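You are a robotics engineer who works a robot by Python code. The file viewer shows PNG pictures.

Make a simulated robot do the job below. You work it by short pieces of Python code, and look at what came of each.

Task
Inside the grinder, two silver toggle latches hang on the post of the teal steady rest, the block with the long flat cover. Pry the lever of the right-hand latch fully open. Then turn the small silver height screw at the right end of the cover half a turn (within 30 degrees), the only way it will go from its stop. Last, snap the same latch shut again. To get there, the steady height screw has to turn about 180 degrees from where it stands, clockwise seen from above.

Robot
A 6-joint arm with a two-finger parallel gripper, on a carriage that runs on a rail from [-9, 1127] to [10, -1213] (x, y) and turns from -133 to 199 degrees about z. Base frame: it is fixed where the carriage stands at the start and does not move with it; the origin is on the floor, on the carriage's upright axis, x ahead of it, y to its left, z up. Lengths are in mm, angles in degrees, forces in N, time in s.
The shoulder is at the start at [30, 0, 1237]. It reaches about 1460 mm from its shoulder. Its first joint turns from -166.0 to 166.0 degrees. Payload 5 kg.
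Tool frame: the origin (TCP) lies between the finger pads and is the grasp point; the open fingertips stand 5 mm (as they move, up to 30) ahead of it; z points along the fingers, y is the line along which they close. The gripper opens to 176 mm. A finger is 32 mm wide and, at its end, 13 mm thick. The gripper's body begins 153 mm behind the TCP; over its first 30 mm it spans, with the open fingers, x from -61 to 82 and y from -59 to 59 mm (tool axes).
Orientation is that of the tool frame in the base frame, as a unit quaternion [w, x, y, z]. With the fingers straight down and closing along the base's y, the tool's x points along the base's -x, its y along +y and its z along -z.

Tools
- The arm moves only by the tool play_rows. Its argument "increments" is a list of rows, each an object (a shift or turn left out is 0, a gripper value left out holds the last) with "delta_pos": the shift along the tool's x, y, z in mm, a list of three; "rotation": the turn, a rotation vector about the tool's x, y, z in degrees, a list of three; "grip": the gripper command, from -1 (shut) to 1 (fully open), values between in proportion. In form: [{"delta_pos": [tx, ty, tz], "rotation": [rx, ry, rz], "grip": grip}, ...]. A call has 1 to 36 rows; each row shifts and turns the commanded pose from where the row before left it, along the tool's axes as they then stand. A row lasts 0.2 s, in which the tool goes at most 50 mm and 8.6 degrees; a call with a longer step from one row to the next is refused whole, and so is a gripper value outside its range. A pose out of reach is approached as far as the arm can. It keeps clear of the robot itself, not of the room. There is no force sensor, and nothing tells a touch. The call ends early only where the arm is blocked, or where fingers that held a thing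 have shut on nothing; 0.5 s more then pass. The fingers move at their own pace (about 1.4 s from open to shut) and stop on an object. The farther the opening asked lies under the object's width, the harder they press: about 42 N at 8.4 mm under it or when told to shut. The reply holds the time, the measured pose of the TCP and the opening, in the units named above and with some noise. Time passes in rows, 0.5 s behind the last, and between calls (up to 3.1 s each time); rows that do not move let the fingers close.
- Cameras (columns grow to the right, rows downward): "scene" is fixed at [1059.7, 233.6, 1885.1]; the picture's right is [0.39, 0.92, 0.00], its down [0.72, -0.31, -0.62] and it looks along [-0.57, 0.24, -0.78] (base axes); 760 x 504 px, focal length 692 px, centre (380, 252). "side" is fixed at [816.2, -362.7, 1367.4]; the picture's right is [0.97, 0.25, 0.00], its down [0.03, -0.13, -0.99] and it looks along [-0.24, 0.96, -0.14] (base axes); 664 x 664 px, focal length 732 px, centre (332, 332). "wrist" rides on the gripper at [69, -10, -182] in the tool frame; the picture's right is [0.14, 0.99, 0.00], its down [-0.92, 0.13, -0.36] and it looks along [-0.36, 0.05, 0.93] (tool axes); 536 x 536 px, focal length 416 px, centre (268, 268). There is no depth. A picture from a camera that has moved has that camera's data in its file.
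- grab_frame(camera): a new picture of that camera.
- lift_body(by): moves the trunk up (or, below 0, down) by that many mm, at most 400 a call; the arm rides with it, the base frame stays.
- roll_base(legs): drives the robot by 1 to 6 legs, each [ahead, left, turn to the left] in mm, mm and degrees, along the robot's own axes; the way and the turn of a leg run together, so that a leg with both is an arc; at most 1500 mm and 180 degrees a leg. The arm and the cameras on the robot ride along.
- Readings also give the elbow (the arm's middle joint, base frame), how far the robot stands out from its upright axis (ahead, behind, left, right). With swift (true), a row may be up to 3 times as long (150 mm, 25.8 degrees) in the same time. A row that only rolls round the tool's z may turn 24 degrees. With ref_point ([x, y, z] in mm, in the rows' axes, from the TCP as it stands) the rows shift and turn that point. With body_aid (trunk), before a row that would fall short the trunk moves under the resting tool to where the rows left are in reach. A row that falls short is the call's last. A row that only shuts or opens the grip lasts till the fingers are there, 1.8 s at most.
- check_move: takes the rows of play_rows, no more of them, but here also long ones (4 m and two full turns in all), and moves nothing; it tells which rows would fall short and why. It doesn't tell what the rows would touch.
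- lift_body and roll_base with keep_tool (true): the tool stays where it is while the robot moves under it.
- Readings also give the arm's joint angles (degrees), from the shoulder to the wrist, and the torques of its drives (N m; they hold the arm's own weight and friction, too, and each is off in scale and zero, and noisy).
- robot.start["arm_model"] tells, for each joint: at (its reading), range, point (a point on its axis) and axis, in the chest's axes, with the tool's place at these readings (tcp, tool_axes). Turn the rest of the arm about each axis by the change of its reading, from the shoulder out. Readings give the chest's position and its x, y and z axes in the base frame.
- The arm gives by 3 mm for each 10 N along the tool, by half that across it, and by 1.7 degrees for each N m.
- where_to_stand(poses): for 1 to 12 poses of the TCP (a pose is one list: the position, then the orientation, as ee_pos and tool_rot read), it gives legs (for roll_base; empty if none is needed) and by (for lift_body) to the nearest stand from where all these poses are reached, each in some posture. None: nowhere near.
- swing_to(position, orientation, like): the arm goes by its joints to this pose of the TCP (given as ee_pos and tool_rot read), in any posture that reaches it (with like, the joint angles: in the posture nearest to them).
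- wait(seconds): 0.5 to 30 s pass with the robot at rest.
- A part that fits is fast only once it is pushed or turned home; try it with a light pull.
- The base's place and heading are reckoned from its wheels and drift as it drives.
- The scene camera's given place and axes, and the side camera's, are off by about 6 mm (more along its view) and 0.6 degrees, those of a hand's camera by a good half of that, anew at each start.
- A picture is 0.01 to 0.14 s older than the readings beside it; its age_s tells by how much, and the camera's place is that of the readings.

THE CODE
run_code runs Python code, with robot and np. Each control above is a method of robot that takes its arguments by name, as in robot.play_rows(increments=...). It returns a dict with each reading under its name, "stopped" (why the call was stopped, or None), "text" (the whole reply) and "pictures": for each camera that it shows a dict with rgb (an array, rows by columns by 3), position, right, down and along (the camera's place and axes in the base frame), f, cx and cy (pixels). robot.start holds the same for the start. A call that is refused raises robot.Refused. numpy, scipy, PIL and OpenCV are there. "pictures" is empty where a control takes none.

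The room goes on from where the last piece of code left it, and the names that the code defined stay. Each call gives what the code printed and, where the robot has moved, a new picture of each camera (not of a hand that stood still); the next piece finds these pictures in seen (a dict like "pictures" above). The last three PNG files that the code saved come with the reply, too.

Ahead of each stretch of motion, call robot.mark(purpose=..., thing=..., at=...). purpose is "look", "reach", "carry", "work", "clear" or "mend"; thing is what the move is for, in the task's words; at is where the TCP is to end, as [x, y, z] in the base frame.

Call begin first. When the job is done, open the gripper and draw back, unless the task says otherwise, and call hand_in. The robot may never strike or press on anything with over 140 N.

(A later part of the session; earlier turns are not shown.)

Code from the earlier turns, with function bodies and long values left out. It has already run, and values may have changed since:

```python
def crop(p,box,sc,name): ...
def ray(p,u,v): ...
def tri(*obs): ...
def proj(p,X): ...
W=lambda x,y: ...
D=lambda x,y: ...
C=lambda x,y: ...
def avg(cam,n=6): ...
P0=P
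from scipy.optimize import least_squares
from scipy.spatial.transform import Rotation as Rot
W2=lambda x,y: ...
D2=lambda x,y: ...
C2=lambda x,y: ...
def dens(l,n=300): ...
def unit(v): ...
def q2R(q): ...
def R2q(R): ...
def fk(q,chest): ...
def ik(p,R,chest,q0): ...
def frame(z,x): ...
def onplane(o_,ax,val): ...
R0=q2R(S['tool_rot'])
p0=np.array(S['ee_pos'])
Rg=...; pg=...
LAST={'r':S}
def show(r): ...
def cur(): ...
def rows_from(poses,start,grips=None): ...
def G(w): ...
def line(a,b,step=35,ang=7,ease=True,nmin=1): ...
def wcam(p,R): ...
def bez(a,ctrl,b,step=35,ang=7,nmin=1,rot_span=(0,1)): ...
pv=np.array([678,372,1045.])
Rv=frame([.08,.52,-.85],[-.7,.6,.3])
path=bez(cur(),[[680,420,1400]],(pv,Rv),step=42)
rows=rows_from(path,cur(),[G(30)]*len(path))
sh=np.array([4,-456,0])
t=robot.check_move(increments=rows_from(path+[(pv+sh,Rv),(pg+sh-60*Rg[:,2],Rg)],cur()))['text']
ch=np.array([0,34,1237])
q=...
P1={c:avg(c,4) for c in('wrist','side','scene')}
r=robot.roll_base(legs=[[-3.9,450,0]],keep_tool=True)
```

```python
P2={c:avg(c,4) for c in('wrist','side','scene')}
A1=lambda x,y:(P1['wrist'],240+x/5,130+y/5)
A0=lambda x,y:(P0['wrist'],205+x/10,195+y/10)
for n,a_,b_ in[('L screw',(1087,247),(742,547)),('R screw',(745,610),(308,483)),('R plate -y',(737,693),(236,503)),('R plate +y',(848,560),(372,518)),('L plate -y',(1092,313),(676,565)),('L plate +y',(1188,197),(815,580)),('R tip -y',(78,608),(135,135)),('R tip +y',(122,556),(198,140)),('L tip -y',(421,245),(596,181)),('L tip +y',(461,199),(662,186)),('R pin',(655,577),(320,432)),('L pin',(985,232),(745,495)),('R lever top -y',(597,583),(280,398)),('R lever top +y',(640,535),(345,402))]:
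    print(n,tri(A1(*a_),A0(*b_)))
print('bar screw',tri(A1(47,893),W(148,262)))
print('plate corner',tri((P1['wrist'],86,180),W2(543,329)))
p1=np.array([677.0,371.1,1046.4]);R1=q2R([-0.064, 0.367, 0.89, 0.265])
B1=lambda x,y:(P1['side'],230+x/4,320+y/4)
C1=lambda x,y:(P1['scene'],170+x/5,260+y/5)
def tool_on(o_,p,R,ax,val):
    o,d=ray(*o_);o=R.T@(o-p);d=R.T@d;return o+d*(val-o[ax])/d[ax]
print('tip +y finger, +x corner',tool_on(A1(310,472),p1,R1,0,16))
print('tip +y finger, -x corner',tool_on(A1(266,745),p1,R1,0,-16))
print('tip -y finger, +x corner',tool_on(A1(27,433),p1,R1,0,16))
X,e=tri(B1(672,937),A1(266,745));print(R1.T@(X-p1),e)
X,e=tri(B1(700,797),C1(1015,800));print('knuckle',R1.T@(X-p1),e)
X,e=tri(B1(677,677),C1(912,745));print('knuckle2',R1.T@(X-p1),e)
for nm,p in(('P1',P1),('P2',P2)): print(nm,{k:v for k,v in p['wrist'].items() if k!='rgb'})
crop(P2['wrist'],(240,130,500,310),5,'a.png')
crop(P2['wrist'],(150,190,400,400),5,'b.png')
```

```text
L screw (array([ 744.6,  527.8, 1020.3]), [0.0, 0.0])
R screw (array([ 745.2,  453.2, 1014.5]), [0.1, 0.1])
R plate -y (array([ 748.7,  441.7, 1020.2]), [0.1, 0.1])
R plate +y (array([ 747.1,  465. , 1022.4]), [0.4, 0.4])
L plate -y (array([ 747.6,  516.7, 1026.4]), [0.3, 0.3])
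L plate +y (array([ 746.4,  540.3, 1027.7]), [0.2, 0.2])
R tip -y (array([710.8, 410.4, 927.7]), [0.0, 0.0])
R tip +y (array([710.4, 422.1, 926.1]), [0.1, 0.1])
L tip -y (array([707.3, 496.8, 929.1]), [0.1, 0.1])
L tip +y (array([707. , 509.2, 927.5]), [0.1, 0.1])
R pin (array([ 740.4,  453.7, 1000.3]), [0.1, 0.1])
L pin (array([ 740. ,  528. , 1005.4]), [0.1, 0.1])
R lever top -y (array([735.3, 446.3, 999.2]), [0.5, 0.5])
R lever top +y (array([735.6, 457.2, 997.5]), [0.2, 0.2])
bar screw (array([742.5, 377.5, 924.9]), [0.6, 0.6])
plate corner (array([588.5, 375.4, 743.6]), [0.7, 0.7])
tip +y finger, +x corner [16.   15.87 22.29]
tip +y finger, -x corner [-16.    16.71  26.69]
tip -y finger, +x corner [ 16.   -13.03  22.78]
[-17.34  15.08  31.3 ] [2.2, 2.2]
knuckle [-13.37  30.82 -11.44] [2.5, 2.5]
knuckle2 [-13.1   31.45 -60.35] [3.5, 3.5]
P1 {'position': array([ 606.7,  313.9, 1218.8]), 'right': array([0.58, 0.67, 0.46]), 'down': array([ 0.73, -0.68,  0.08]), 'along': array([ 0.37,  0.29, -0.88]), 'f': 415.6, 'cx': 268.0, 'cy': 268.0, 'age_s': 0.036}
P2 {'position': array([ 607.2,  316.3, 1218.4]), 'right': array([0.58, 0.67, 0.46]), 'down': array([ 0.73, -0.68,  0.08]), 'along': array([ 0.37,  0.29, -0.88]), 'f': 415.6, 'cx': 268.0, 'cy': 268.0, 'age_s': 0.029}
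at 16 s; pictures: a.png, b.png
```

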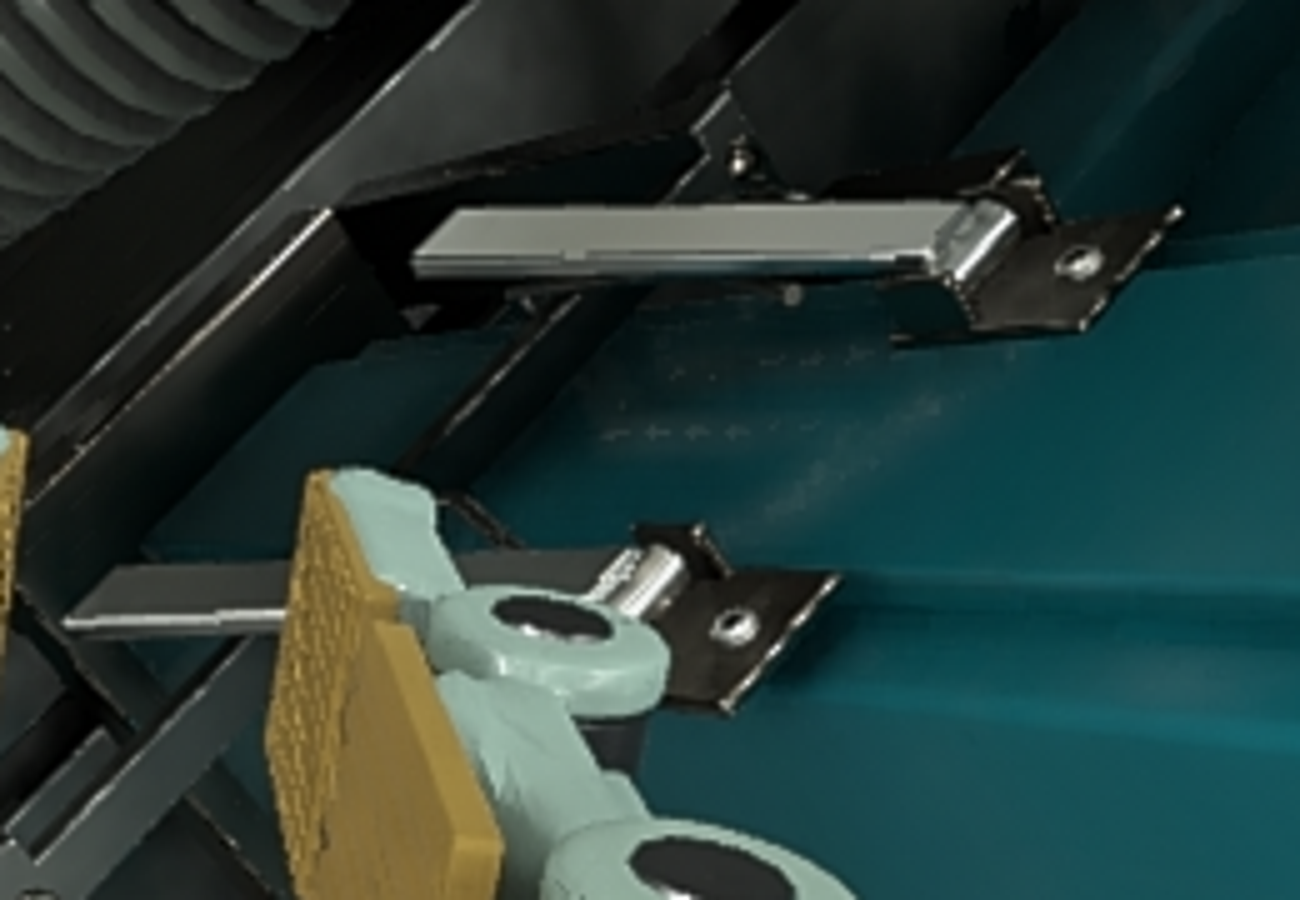

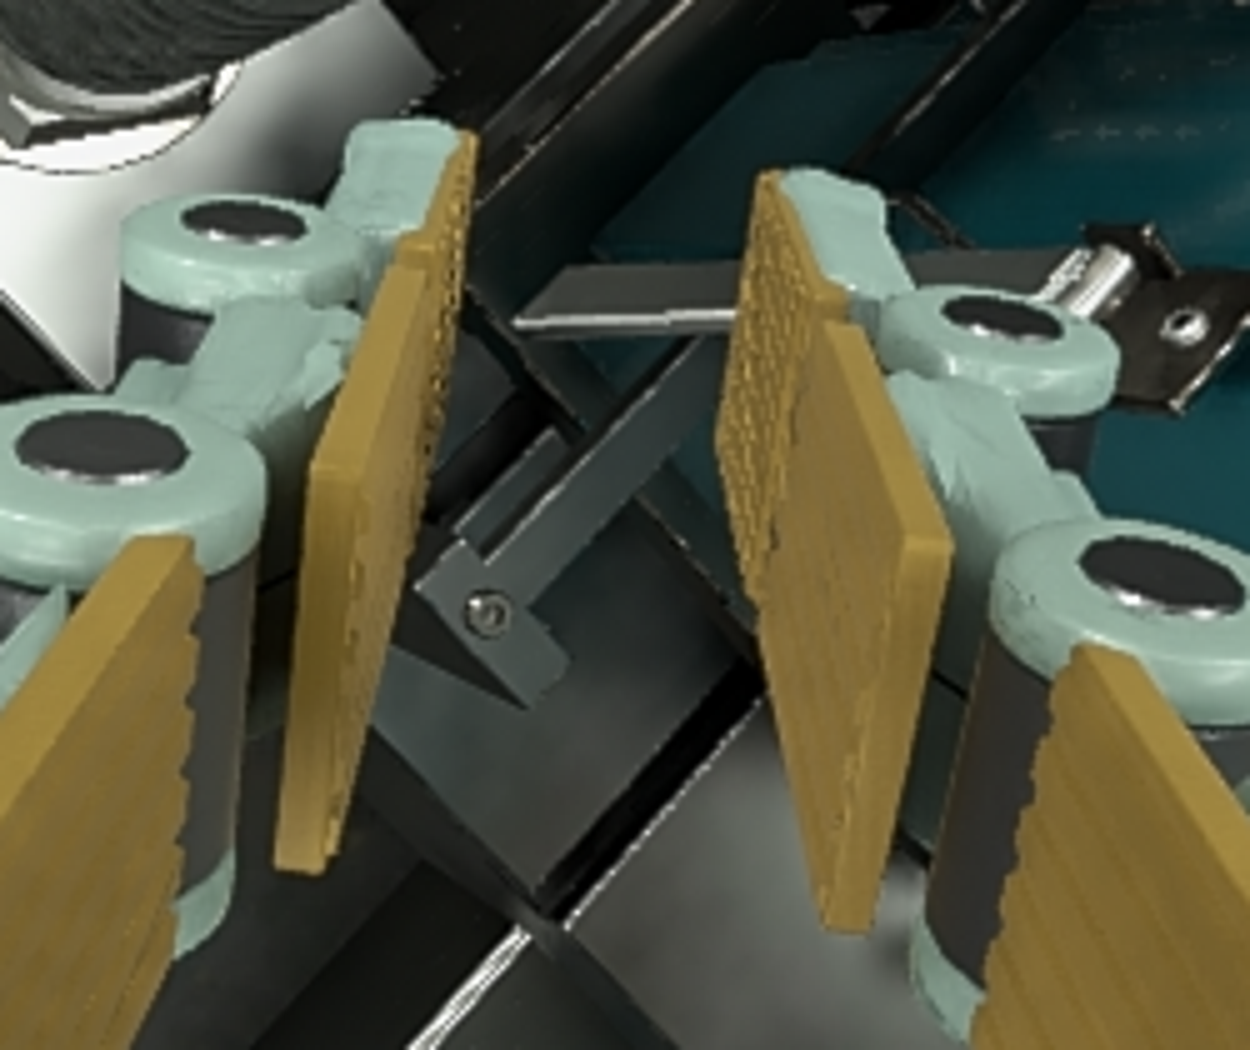

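```python
H=np.array([740.2,453.7,1000.3])
ph=np.radians(19.3);up=np.array([np.sin(ph),0,np.cos(ph)])
a=np.radians(20);Rg=frame(np.cos(a)*np.array([0,1,0])-np.sin(a)*up,up)
Lc=np.array([723.2,432,957.]);pg=Lc-18*Rg[:,2]
ch=np.array(LAST['r']['chest position']);q=LAST['r']['joint angles']
pre=pg-42*Rg[:,2]
path=bez(cur(),[[715,345,1010]],(pre,Rg),step=35,ang=7.5)
for p_,R_ in path[::3]+[path[-1]]:
    q,_=ik(p_,R_,ch,q);pts=fk(q,ch)[2];print(p_,q,pts[3][0],pts[5][0])
def swing(th,p,R,H_=None):
    H_=H if H_ is None else H_
    Q=Rot.from_rotvec([0,np.radians(th),0]).as_matrix();return H_+Q@(p-H_),Q@R
for th in(0,45,90,120):
    q,_=ik(*swing(th,pg,Rg),ch,q);pts=fk(q,ch)[2];print(th,q,pts[3][0],pts[5][0])
t=robot.check_move(increments=rows_from(path+[swing(th,pg,Rg) for th in(0,30,60,90,110)],cur()))['text'];print(t,len(path))
if t.startswith('every'):
    robot.mark(purpose='reach',thing='lever of the right-hand latch',at=list(pg))
    show(robot.play_rows(increments=rows_from(path,cur(),[G(22)]*len(path))))
    CMD=path[-1]
    P3={c:avg(c,4) for c in('wrist','side','scene')}
    crop(P3['wrist'],(150,100,400,350),5,'a.png');crop(P3['scene'],(340,380,480,504),8,'b.png')
```

```text
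[ 680.31  370.64 1043.38] [ 24.71  38.67   0.   113.15  42.71  49.26 -11.52] [ 426.24  299.11 1715.83] [ 664.06  189.73 1322.48]
[ 693.02  363.33 1030.19] [ 26.09  44.38   0.   105.64  40.02  60.03   2.64] [ 462.53  269.57 1669.58] [ 708.68  149.12 1284.67]
[ 710.13  359.71 1009.57] [27.77 52.53  0.   96.81 41.02 73.29 19.04] [ 506.    230.56 1596.26] [ 752.57  100.82 1214.66]
[723.44 366.08 989.28] [28.95 59.56  0.   91.36 45.31 82.96 32.78] [ 535.63  201.39 1527.07] [ 770.12   71.76 1137.89]
[729.98 375.62 976.37] [29.56 63.7   0.   89.71 49.66 87.87 41.56] [ 549.46  186.36 1484.29] [ 767.62   62.69 1083.83]
[729.98 375.62 976.37] [29.56 63.7   0.   89.71 49.66 87.87 41.56] [ 549.46  186.36 1484.29] [ 767.62   62.69 1083.83]
0 [27.35 63.7   0.   92.95 51.78 85.1  39.64] [ 560.54  206.76 1484.25] [ 762.87  102.16 1070.27]
45 [26.05 68.25  0.   85.51 46.02 99.9  84.43] [ 582.6   211.17 1435.73] [ 805.71  102.16 1033.75]
90 [ 25.93  72.83   0.    82.33  50.1  113.4  127.14] [ 595.72  206.34 1385.55] [810.18 102.16 977.62]
120 [ 26.53  74.58   0.    83.74  57.09 118.02 156.26] [ 596.55  198.42 1366.11] [789.47 102.16 945.67]
would fall short: row 18 (row 18: joint 5 at its end (1 is at the shoulder); short by 6.0 mm and 7.0 degrees; the last pose is in reach with the trunk moved by 100.0 mm; with body_aid the robot looks for a place from which the rows are in reach) 13
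at 16 s; pictures: scene, wrist, side
```

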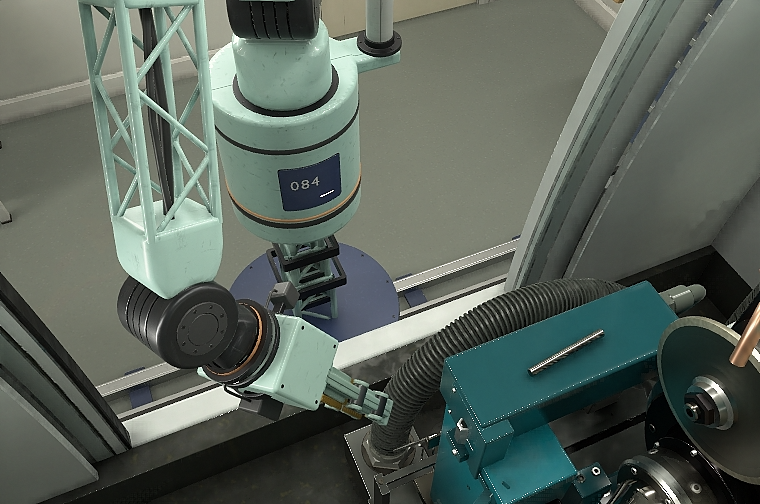

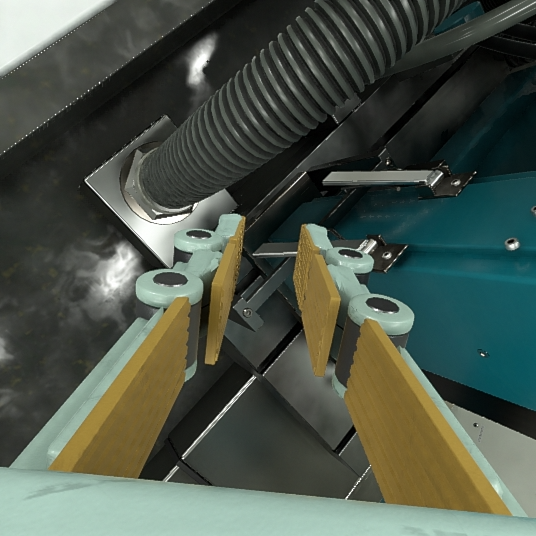

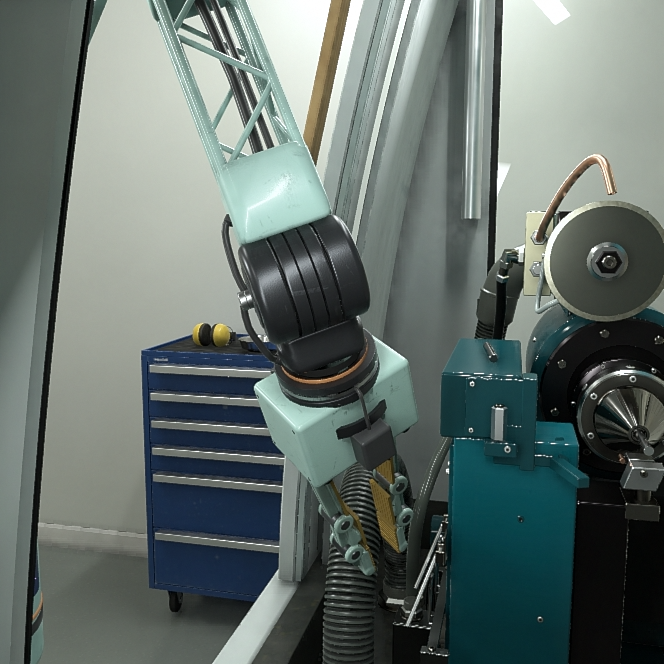

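```python
a=np.radians(15);Rg=frame(np.cos(a)*np.array([0,1,0])-np.sin(a)*up,up)
pg=Lc-18*Rg[:,2];pre=pg-40*Rg[:,2]
path=bez(cur(),[[712,352,1015]],(pre,Rg),step=35,ang=7.5)
t=robot.check_move(increments=rows_from(path+[swing(th,pg,Rg) for th in(0,30,60,90,110)],cur()))['text'];print(t,len(path))
if t.startswith('every'):
    robot.mark(purpose='reach',thing='lever of the right-hand latch',at=list(pg))
    show(robot.play_rows(increments=rows_from(path,cur(),[G(22)]*len(path))))
    CMD=path[-1];print(CMD)
    P3={c:avg(c,4) for c in('wrist','side','scene')}
    crop(P3['wrist'],(150,100,400,350),5,'a.png');crop(P3['scene'],(340,380,480,504),8,'b.png')
```

```text
every row is in reach 14
{'stopped': None, 'time_s': 19.1, 'ee_pos': [729.2, 376.9, 970.9], 'tool_rot': [-0.516, 0.627, 0.481, 0.331], 'grip_width': 22.5, 'joint angles': [30.6, 65.8, 0.0, 89.6, 52.1, 90.5, 39.7], 'joint torques': [1.55, -68.4, -1.7, -8.89, 0.94, 3.04, -0.3], 'elbow': [550.5, 174.2, 1459.7]}
(array([728.16, 375.98, 971.17]), array([[ 0.32,  0.94, -0.09],
       [ 0.26,  0.  ,  0.97],
       [ 0.91, -0.33, -0.24]]))
at 19 s; pictures: scene, wrist, side, a.png, b.png
```

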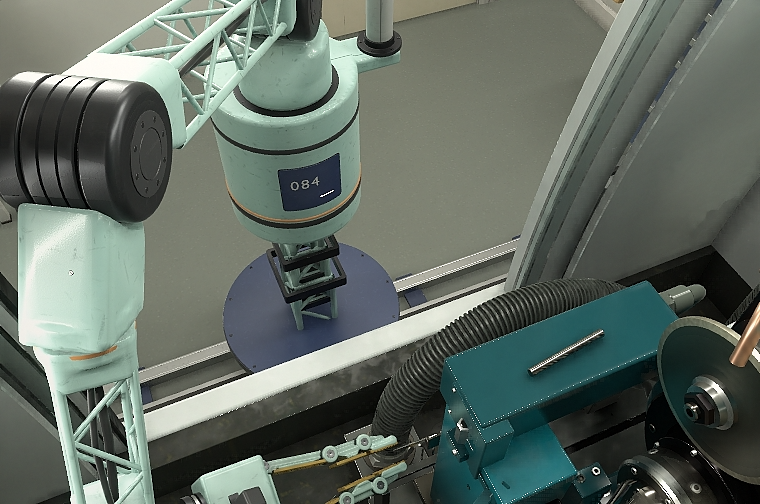

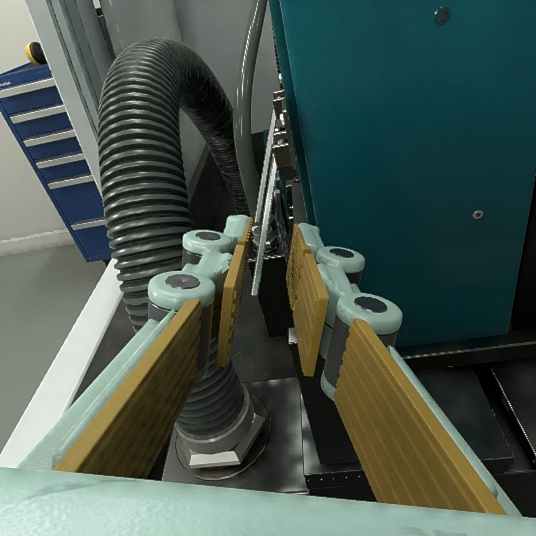

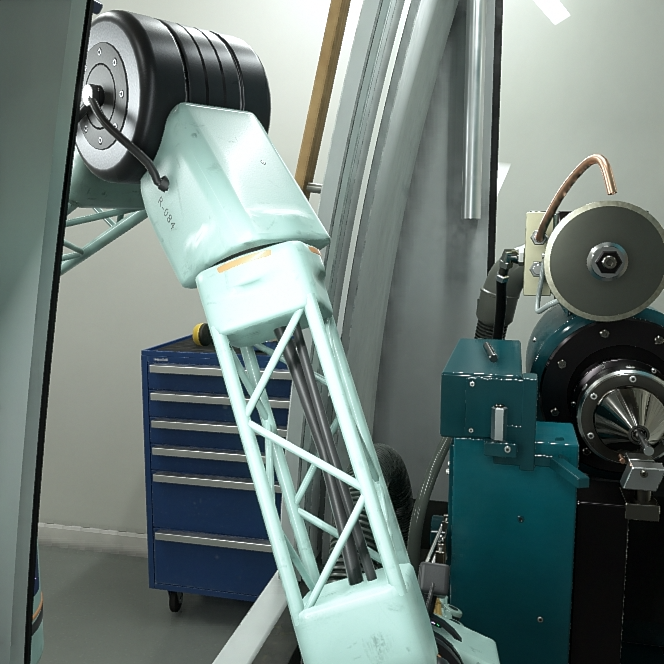

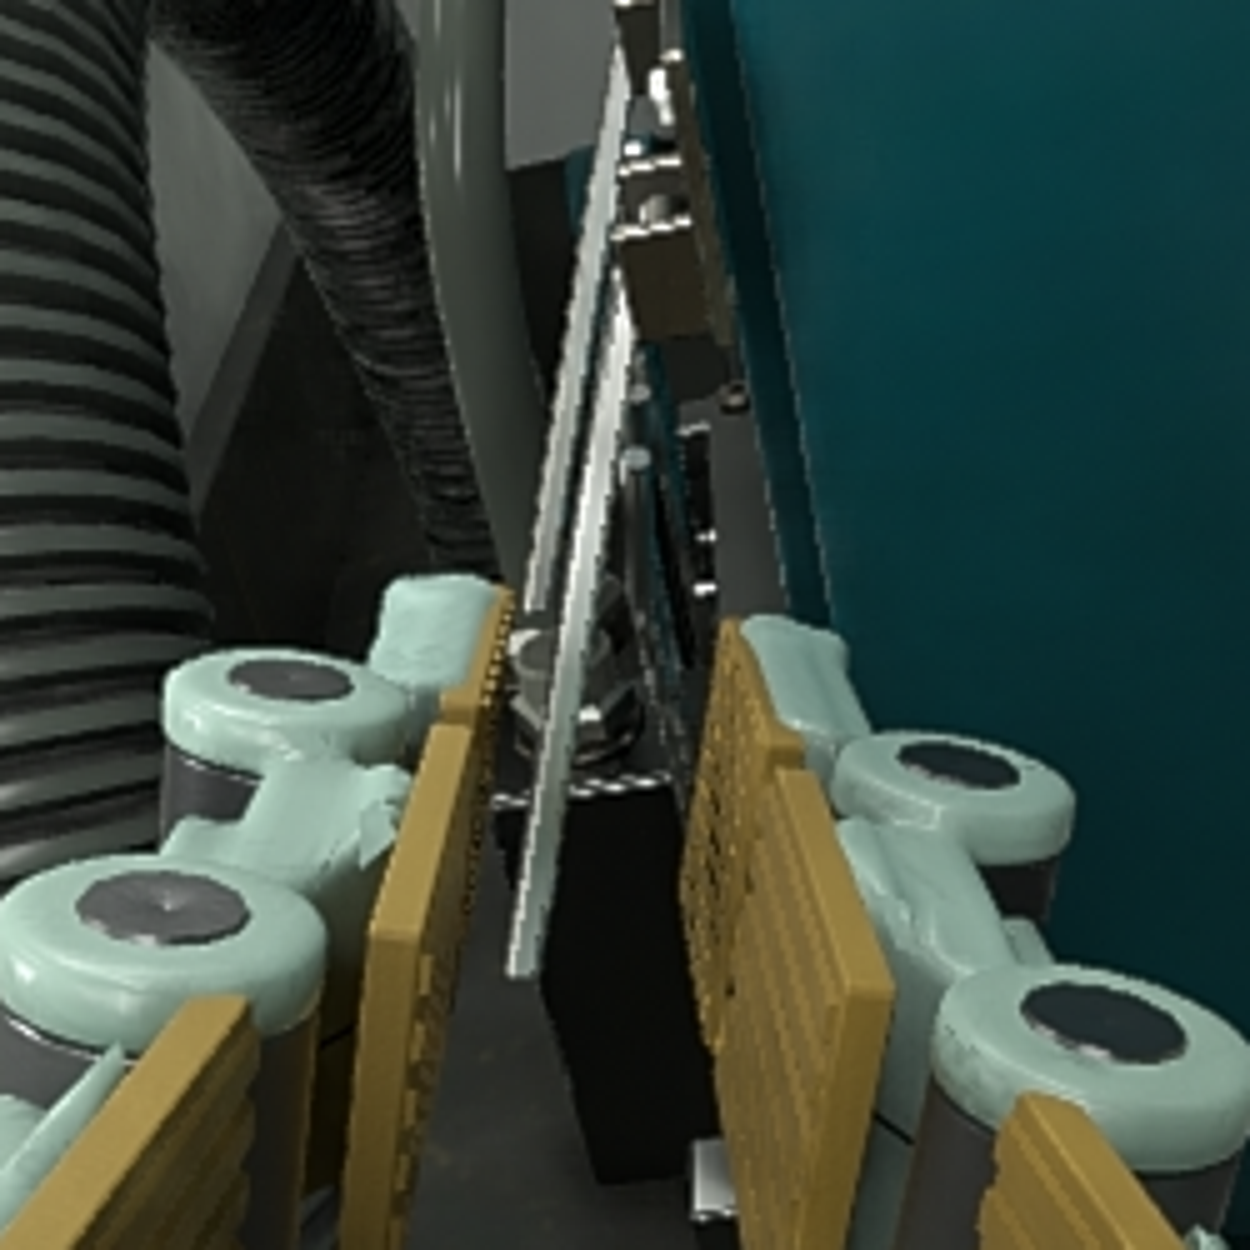

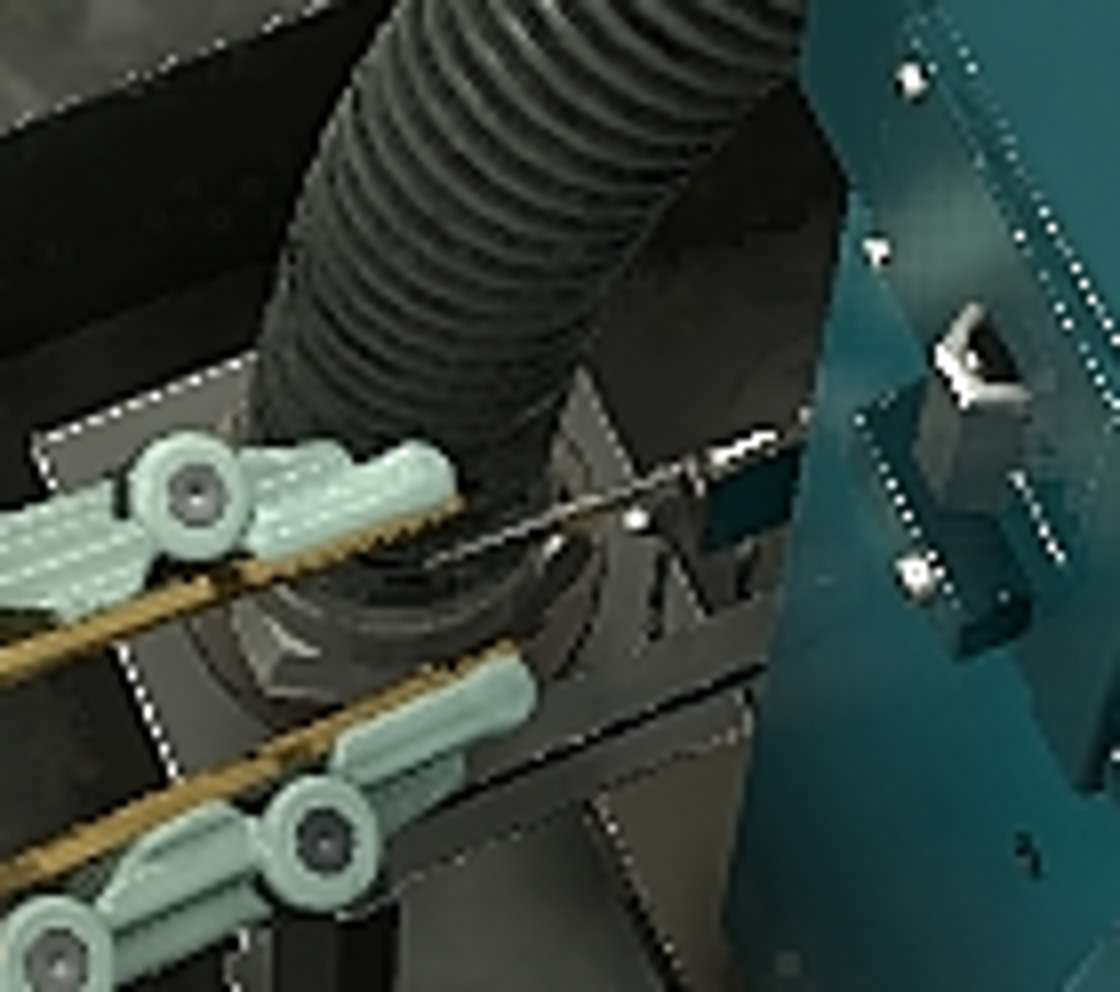

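```python
A3=lambda x,y:(P3['wrist'],150+x/5,100+y/5)
A2=lambda x,y:(P2['wrist'],240+x/5,130+y/5)
C3=lambda x,y:(P3['scene'],340+x/8,380+y/8)
print('bail pin',tri(A3(636,460),C3(637,520)))
print('tip',tri(A3(510,975),A1(78,608),A0(135,135)))
print('plate',tri(A3(675,58),A1(737,693),A0(236,503)))
print('screw',tri(A3(658,95),A1(745,610),A0(308,483)))
for n,X in[('H',H),('tip',[710.8,410.4,927.7]),('plate',[748.7,441.7,1020.2])]: print(n,(proj(P3['wrist'],X)-[150,100])*5)
def enh(p,box,sc,name,g=0.55):
    q=dict(p);q['rgb']=255*(np.asarray(p['rgb'],float)/255)**g;crop(q,box,sc,name)
enh(P3['wrist'],(245,100,325,300),7,'a.png')
enh(P0['scene'],(385,420,450,480),16,'b.png')
enh(P2['wrist'],(300,140,536,400),5,'c.png')
```

```text
bail pin (array([730.6, 434. , 980.2]), [4.0, 4.0])
tip (array([710.4, 410.2, 926.9]), [1.3, 0.7, 0.6])
plate (array([ 747.6,  441.4, 1020.3]), [1.7, 0.7, 1.0])
screw (array([ 744.6,  453. , 1013.7]), [1.9, 0.9, 1.0])
H [654.38 205.71]
tip [520.77 961.02]
plate [698.81  45.17]
at 19 s; pictures: a.png, b.png, c.png
```

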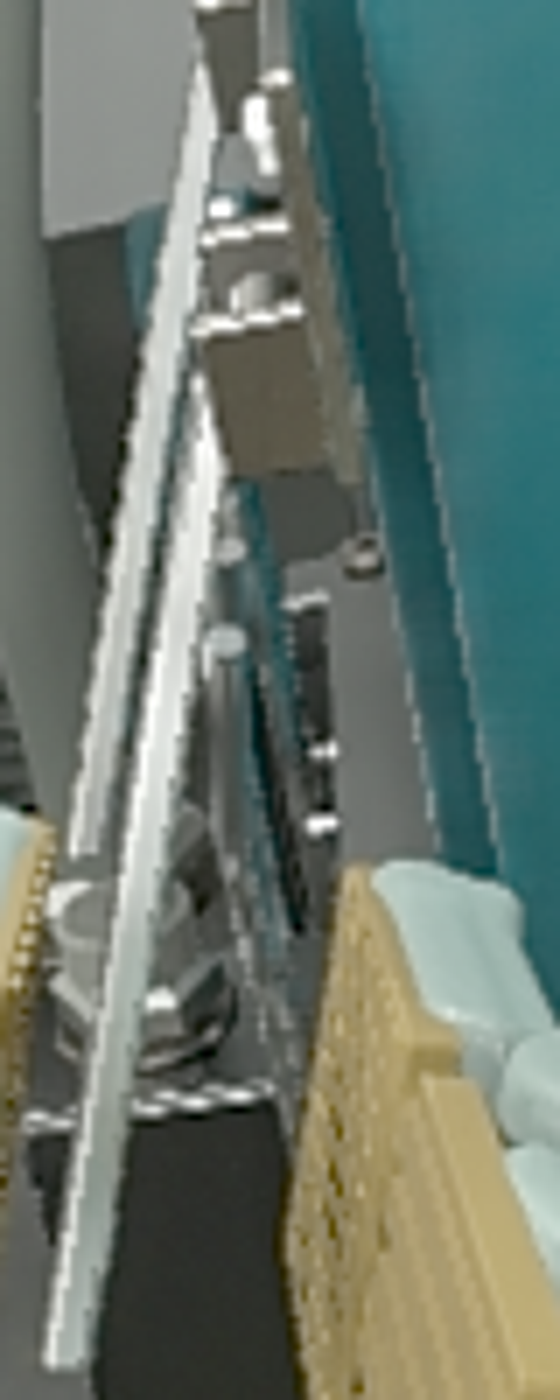

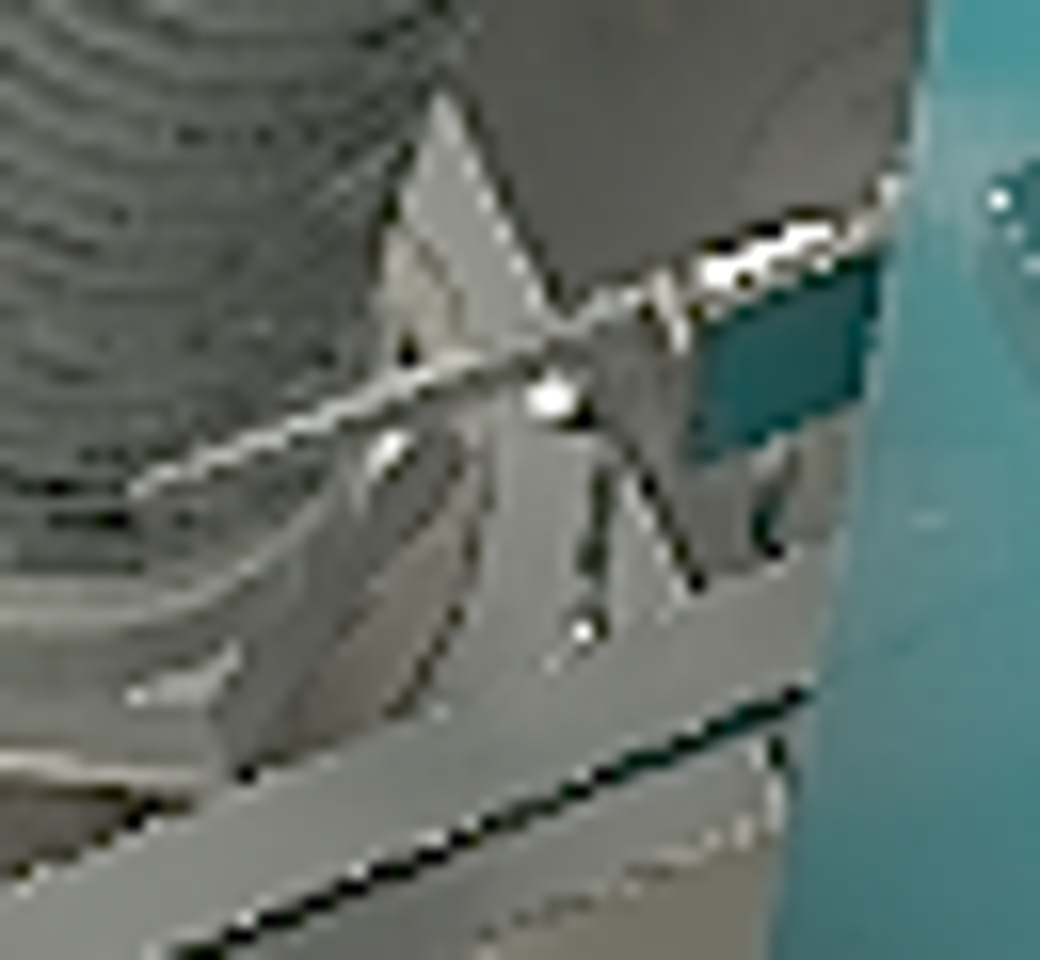

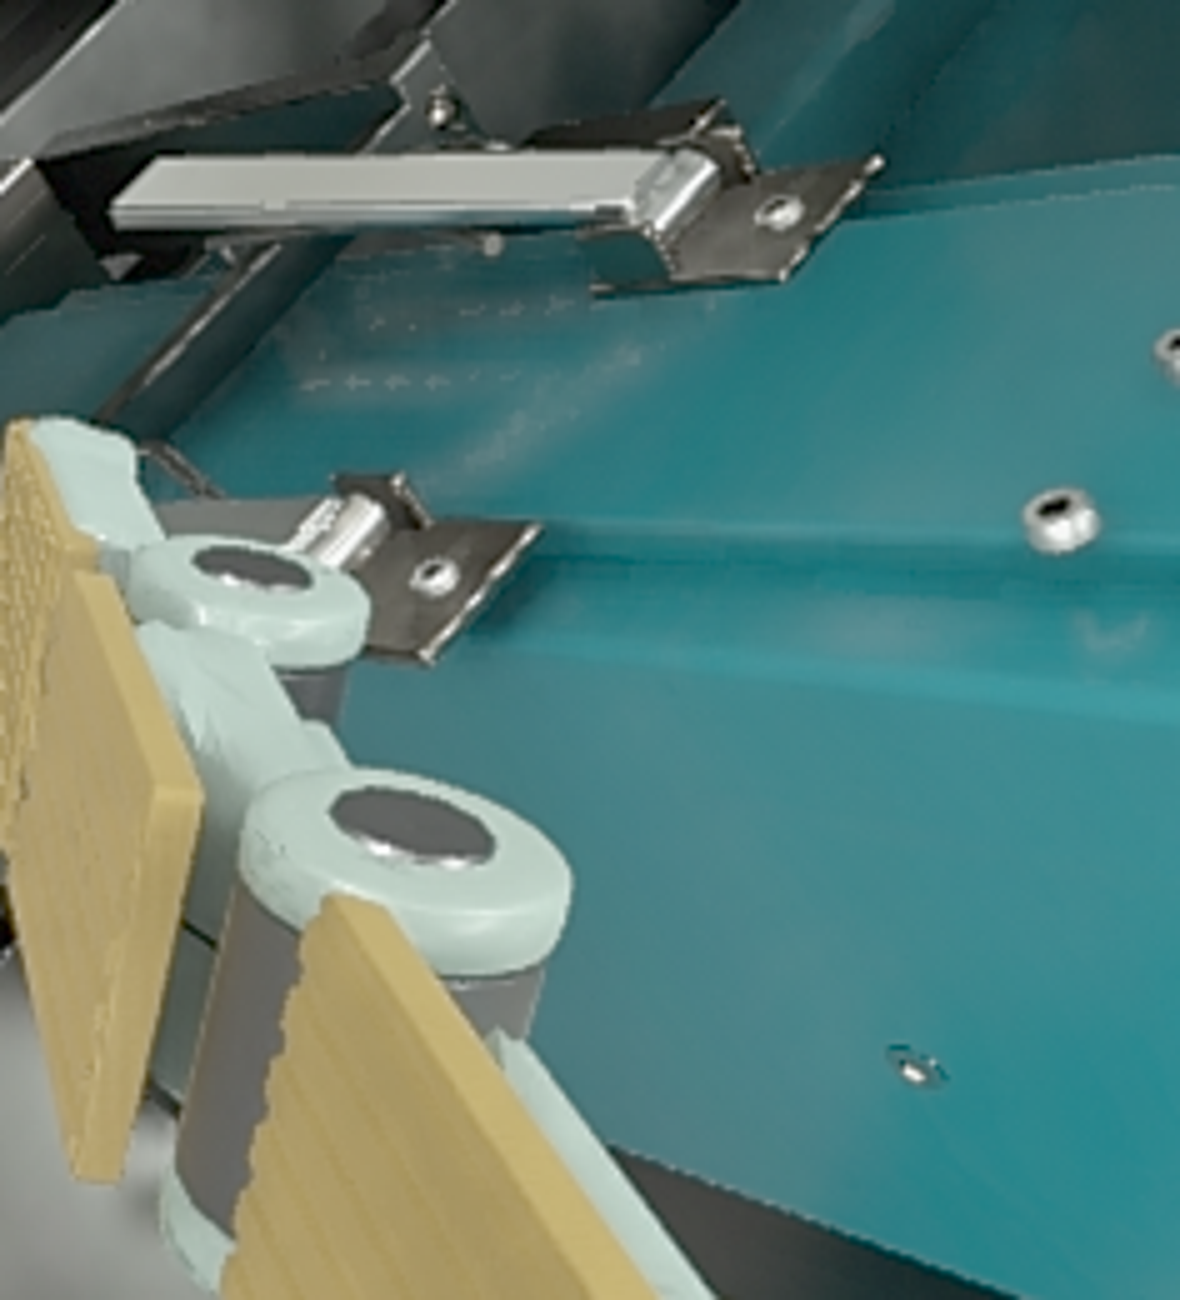

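```python
B2=lambda x,y:(P2['wrist'],150+x/5,190+y/5)
E2=lambda x,y:(P2['wrist'],300+x/5,140+y/5)
SC=lambda x,y:(P0['scene'],385+x/16,420+y/16)
SD=lambda x,y:(P0['side'],385+x/8,500+y/8)
OB={
'Lscrew':[A1(1087,247),A0(742,547),A2(1079,262)],
'Rscrew':[A1(745,610),A0(308,483),A2(733,626),A3(660,95)],
'Rplate-':[A1(737,693),A0(236,503),A2(727,710),A3(675,58)],
'Rplate+':[A1(848,560),A0(372,518),A2(838,576)],
'Lplate-':[A1(1092,313),A0(676,565),A2(1084,328)],
'Lplate+':[A1(1188,197),A0(815,580),A2(1179,211)],
'Rtip-':[A1(78,608),A0(135,135),A2(66,621),A3(509,973),SC(128,488),SD(168,1000)],
'Ltip-':[A1(421,245),A0(596,181),A2(413,257),A3(527,608),SD(236,697)],
'Rpin':[A1(655,577),A0(320,432),A2(644,592),A3(655,212)],
'barscrew':[A1(47,896),W(148,262),B2(487,610),D(213,1152),C(203,757)],
'bail':[A3(636,459),SC(550,397),SD(378,590)],
'cover':[W(262,590),D(252,190),C(530,150)],
'rod':[W(533,808),D(432,130),C(952,210)],
'rodfar':[W2(880,830),D2(972,688),C2(1207,663)],
'coverfar':[W2(1070,773),D2(922,678),C2(1291,562)],
'small':[W(212,690),D(481,453),C(572,608)],
'hub':[W2(775,1205),D2(1219,523),C2(1381,822)],
'platec':[W2(543,329),C2(689,869),(P1['wrist'],85.5,179)],
'posthole':[E2(915,1068),(P3['wrist'],442.5,16),D(527,697),C(642,786)],
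'postscrew':[(P3['wrist'],478,214.8),D(596,1048)],
'blk1':[B2(417,585),C(175,732)],'blk2':[B2(462,537),C(208,717)],'blk4':[B2(528,705),C(212,822)],
'bar1':[B2(483,563),C(215,735)],'bar2':[B2(527,607),C(232,770)],
}
KIND={}
def reg(Ps,post):
    for c,p in Ps.items(): KIND[id(p)]=(c,post)
reg(P0,0);reg(P1,0);reg(P2,1);reg(P3,1)
def camM(p): return np.c_[p['right'],p['down'],p['along']]
def fix(p,x,kind=None):
    c,post=kind or KIND[id(p)];k={'wrist':0,'side':6,'scene':12}[c]
    M=camM(p);pos=np.array(p['position'])+M@x[k:k+3];M=M@Rot.from_rotvec(np.radians(x[k+3:k+6])).as_matrix()
    if c=='wrist' and not post:
        Q=Rot.from_rotvec([0,0,np.radians(x[20])]).as_matrix();c0=np.array([0,484,0]);pos=Q@(pos-c0)+c0+[x[18],x[19],0];M=Q@M
    q=dict(p);q.update(position=pos,right=M[:,0],down=M[:,1],along=M[:,2]);return q
p3,R3=cur()
def toolpose(p):
    c=wcam(np.zeros(3),np.eye(3));U,_,V=np.linalg.svd(camM(p)@camM(c).T);R=U@V
    return np.array(p['position'])-R@c['position'],R
print(toolpose(P3['wrist'])[0],toolpose(P1['wrist'])[0],toolpose(P0['wrist'])[0])
T1=(p1,R1);T3=(p3,R3)
# fingertip corners: (obs, tool pose, x, y, index of tip length)
FT=[(A1(312,472),T1,16,15.25,0),(A1(266,745),T1,-16,15.25,0),(A1(29,435),T1,16,-15.25,0),(B1(672,937),T1,-16,15.25,0),(B1(584,1003),T1,-16,-15.25,0),
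    (A3(724,620),T3,16,11.25,0),(A3(514,590),T3,16,-11.25,0),(A3(681,890),T3,-16,11.25,0),(C3(465,507),T3,16,-11.25,0),(C3(512,640),T3,16,11.25,0),
    (W2(1135,643),(p0,R0),16,87.85,1),(D2(660,245),(p0,R0),16,87.85,1),(C2(1030,27),(p0,R0),16,87.85,1),(W2(1090,785),(p0,R0),-16,87.85,1),(D2(707,245),(p0,R0),-16,87.85,1),(C2(1062,62),(p0,R0),-16,87.85,1),(W2(221,524),(p0,R0),16,-87.85,1),(W2(224,683),(p0,R0),-16,-87.85,1)]
def BA():
    names=list(OB);X0=np.array([tri(*OB[n])[0] for n in names])
    sig=np.array([2.5,2.5,3,.3,.3,.3]+[5,5,8,.5,.5,.5]*2+[1.5,1.5,.15])
    def f(z,verbose=False):
        x=z[:21];tl=z[21:24];X=z[24:].reshape(-1,3);res=[x/sig,[(tl[2]-1)/.03]];cache={}
        def F(p):
            if id(p) not in cache: cache[id(p)]=fix(p,x)
            return cache[id(p)]
        for n,Xi in zip(names,X):
            e=[proj(F(p),Xi)-[u,v] for p,u,v in OB[n]];res+=[k/0.6 for k in e]
            if verbose: print(n,Xi,np.round([np.linalg.norm(k) for k in e],1))
        for (p,u,v),(tp,tR),a_,b_,i in FT:
            e=proj(F(p),tp+tR@np.array([a_*tl[2],b_,tl[i]]))-[u,v];res.append(e/1.0)
            if verbose: print('ft',e,end=' ')
        return np.concatenate(res)
    r=least_squares(f,np.r_[np.zeros(21),28,5,1,X0.ravel()],loss='soft_l1');f(r.x,True)
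    print('\ncal',r.x[:24]);return r.x[:21],dict(zip(names,r.x[24:].reshape(-1,3))),r.x[21:24]
CAL,PT,TL=BA()
```

```text
[729.57 375.7  969.84] [ 677.86  371.68 1046.8 ] [ 590.92  488.22 1508.9 ]
Lscrew [ 742.73  526.88 1023.64] [0.2 0.1 0.2]
Rscrew [ 743.42  452.27 1016.7 ] [0.2 0.2 0.  0.1]
Rplate- [ 746.28  440.07 1023.63] [0.3 0.2 0.  0.2]
Rplate+ [ 744.81  463.95 1025.3 ] [0.  0.4 0.1]
Lplate- [ 745.89  515.6  1029.85] [0.2 0.2 0.1]
Lplate+ [ 744.72  539.33 1031.08] [0.5 0.1 0.4]
Rtip- [708.42 409.01 929.29] [0.4 0.4 0.2 0.1 0.7 0.1]
Ltip- [705.86 496.72 930.34] [0.3 0.2 0.2 0.4 0.4]
Rpin [ 739.14  453.19 1002.18] [0.5 0.4 0.6 2.7]
barscrew [740.88 375.84 925.01] [0.4 0.2 0.6 0.5 0.4]
bail [733.99 434.27 981.76] [0.2 0.1 0.3]
cover [ 739.55  448.97 1211.13] [1.2 1.7 0.9]
rod [ 790.58  524.18 1219.22] [0.5 0.4 0.5]
rodfar [ 777.85  623.34 1219.7 ] [0.6 0.6 1. ]
coverfar [ 735.69  715.65 1211.68] [0.5 1.  0.7]
small [ 811.15  432.19 1135.03] [0.5 0.6 0.4]
hub [ 920.7   580.04 1332.67] [0.4 0.4 0. ]
platec [584.54 375.47 748.64] [0.4 0.3 0.3]
posthole [ 828.66  451.1  1050.11] [0.2 0.2 0.1 0.3]
postscrew [854.58 450.7  934.22] [0.1 0.2]
blk1 [730.64 370.81 922.67] [0.1 0.2]
blk2 [730.34 381.22 922.93] [0. 0.]
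blk4 [758.38 370.73 925.07] [0.1 0.1]
bar1 [735.93 380.94 923.36] [0.  0.1]
bar2 [746.85 381.56 923.63] [0.  0.1]
ft [-0.41  0.07] ft [-0.25 -0.18] ft [-0.56  0.27] ft [-0.56 -0.67] ft [-1.02 -0.68] ft [ 0.03 -1.16] ft [ 0.24 -0.66] ft [-0.28 -0.79] ft [-0.33  0.31] ft [-0.06 -0.03] ft [ 0.38 -0.47] ft [-0.54 -0.24] ft [-0.48 -0.25] ft [0.22 0.37] ft [ 0.19 -1.07] ft [0.96 0.85] ft [0.35 0.34] ft [ 0.65 -0.58] 
cal [-1.74 -2.17 -5.99 -0.11  0.16  0.29  4.19 -4.06  3.18 -0.12 -0.26 -0.21
 -2.06  2.43 12.09 -0.44  0.22 -0.53  0.37  0.25 -0.1  27.9   3.79  0.99]
at 19 s; pictures: none, as the robot has not moved
```

```python
FX=lambda o:(fix(o[0],CAL),o[1],o[2])
def tric(*obs): return tri(*[FX(o) for o in obs])
print('way cover',tric(W2(366,648),(P1['wrist'],257,373)),'lever top',tric(A1(597,583),A0(280,398)))
H=np.array([739.2,453.2,1002.0])
a=np.radians(6);Rg=frame(np.cos(a)*np.array([0,1,0])-np.sin(a)*up,up)
tipc=np.array([709.9,428.0,928.8])+30*up
pg=tipc-28*Rg[:,2]
def play(path,grips=None,start=None):
    global CMD
    if grips is not None and not isinstance(grips,list): grips=[grips]*len(path)
    r=robot.play_rows(increments=rows_from(path,start or CMD,grips));show(r);CMD=(np.array(path[-1][0],float),path[-1][1])
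    p,R=cur();print('  dev',p-CMD[0],'tool',CMD[1].T@(p-CMD[0]),'rot',np.degrees(Rot.from_matrix(R@CMD[1].T).as_rotvec()));return r
def snap(n=4):
    Q={c:avg(c,n) for c in('wrist','side','scene')};reg(Q,1);KEEP.append(Q);return Q
KEEP=[]
path=line(CMD,(pg,Rg),step=10,ang=4)
print(robot.check_move(increments=rows_from(path+[swing(th,pg,Rg) for th in(30,60,90,120)],CMD))['text'])
robot.mark(purpose='reach',thing='lever of the right-hand latch',at=list(pg))
play(path,G(16))
P4=snap();crop(P4['wrist'],(150,100,400,350),5,'a.png');crop(P4['scene'],(340,380,480,504),8,'b.png')
```

```text
way cover (array([ 758. ,  321.2, 1025. ]), [32.7, 32.7]) lever top (array([ 733.2,  445.1, 1001.8]), [0.4, 0.4])
every row is in reach
{'stopped': None, 'time_s': 20.4, 'ee_pos': [720.9, 401.0, 959.8], 'tool_rot': [-0.554, 0.598, 0.438, 0.378], 'grip_width': 16.5, 'joint angles': [30.5, 69.4, 0.0, 91.7, 57.5, 94.4, 35.4], 'joint torques': [0.65, -69.69, -1.63, -6.22, 0.89, 3.18, -0.24], 'elbow': [562.7, 170.4, 1426.2]}
  dev [ 0.12  0.85 -0.08] tool [0.06 0.14 0.85] rot [-0.06  0.07 -0.08]
at 20 s; pictures: scene, wrist, side, a.png, b.png
```

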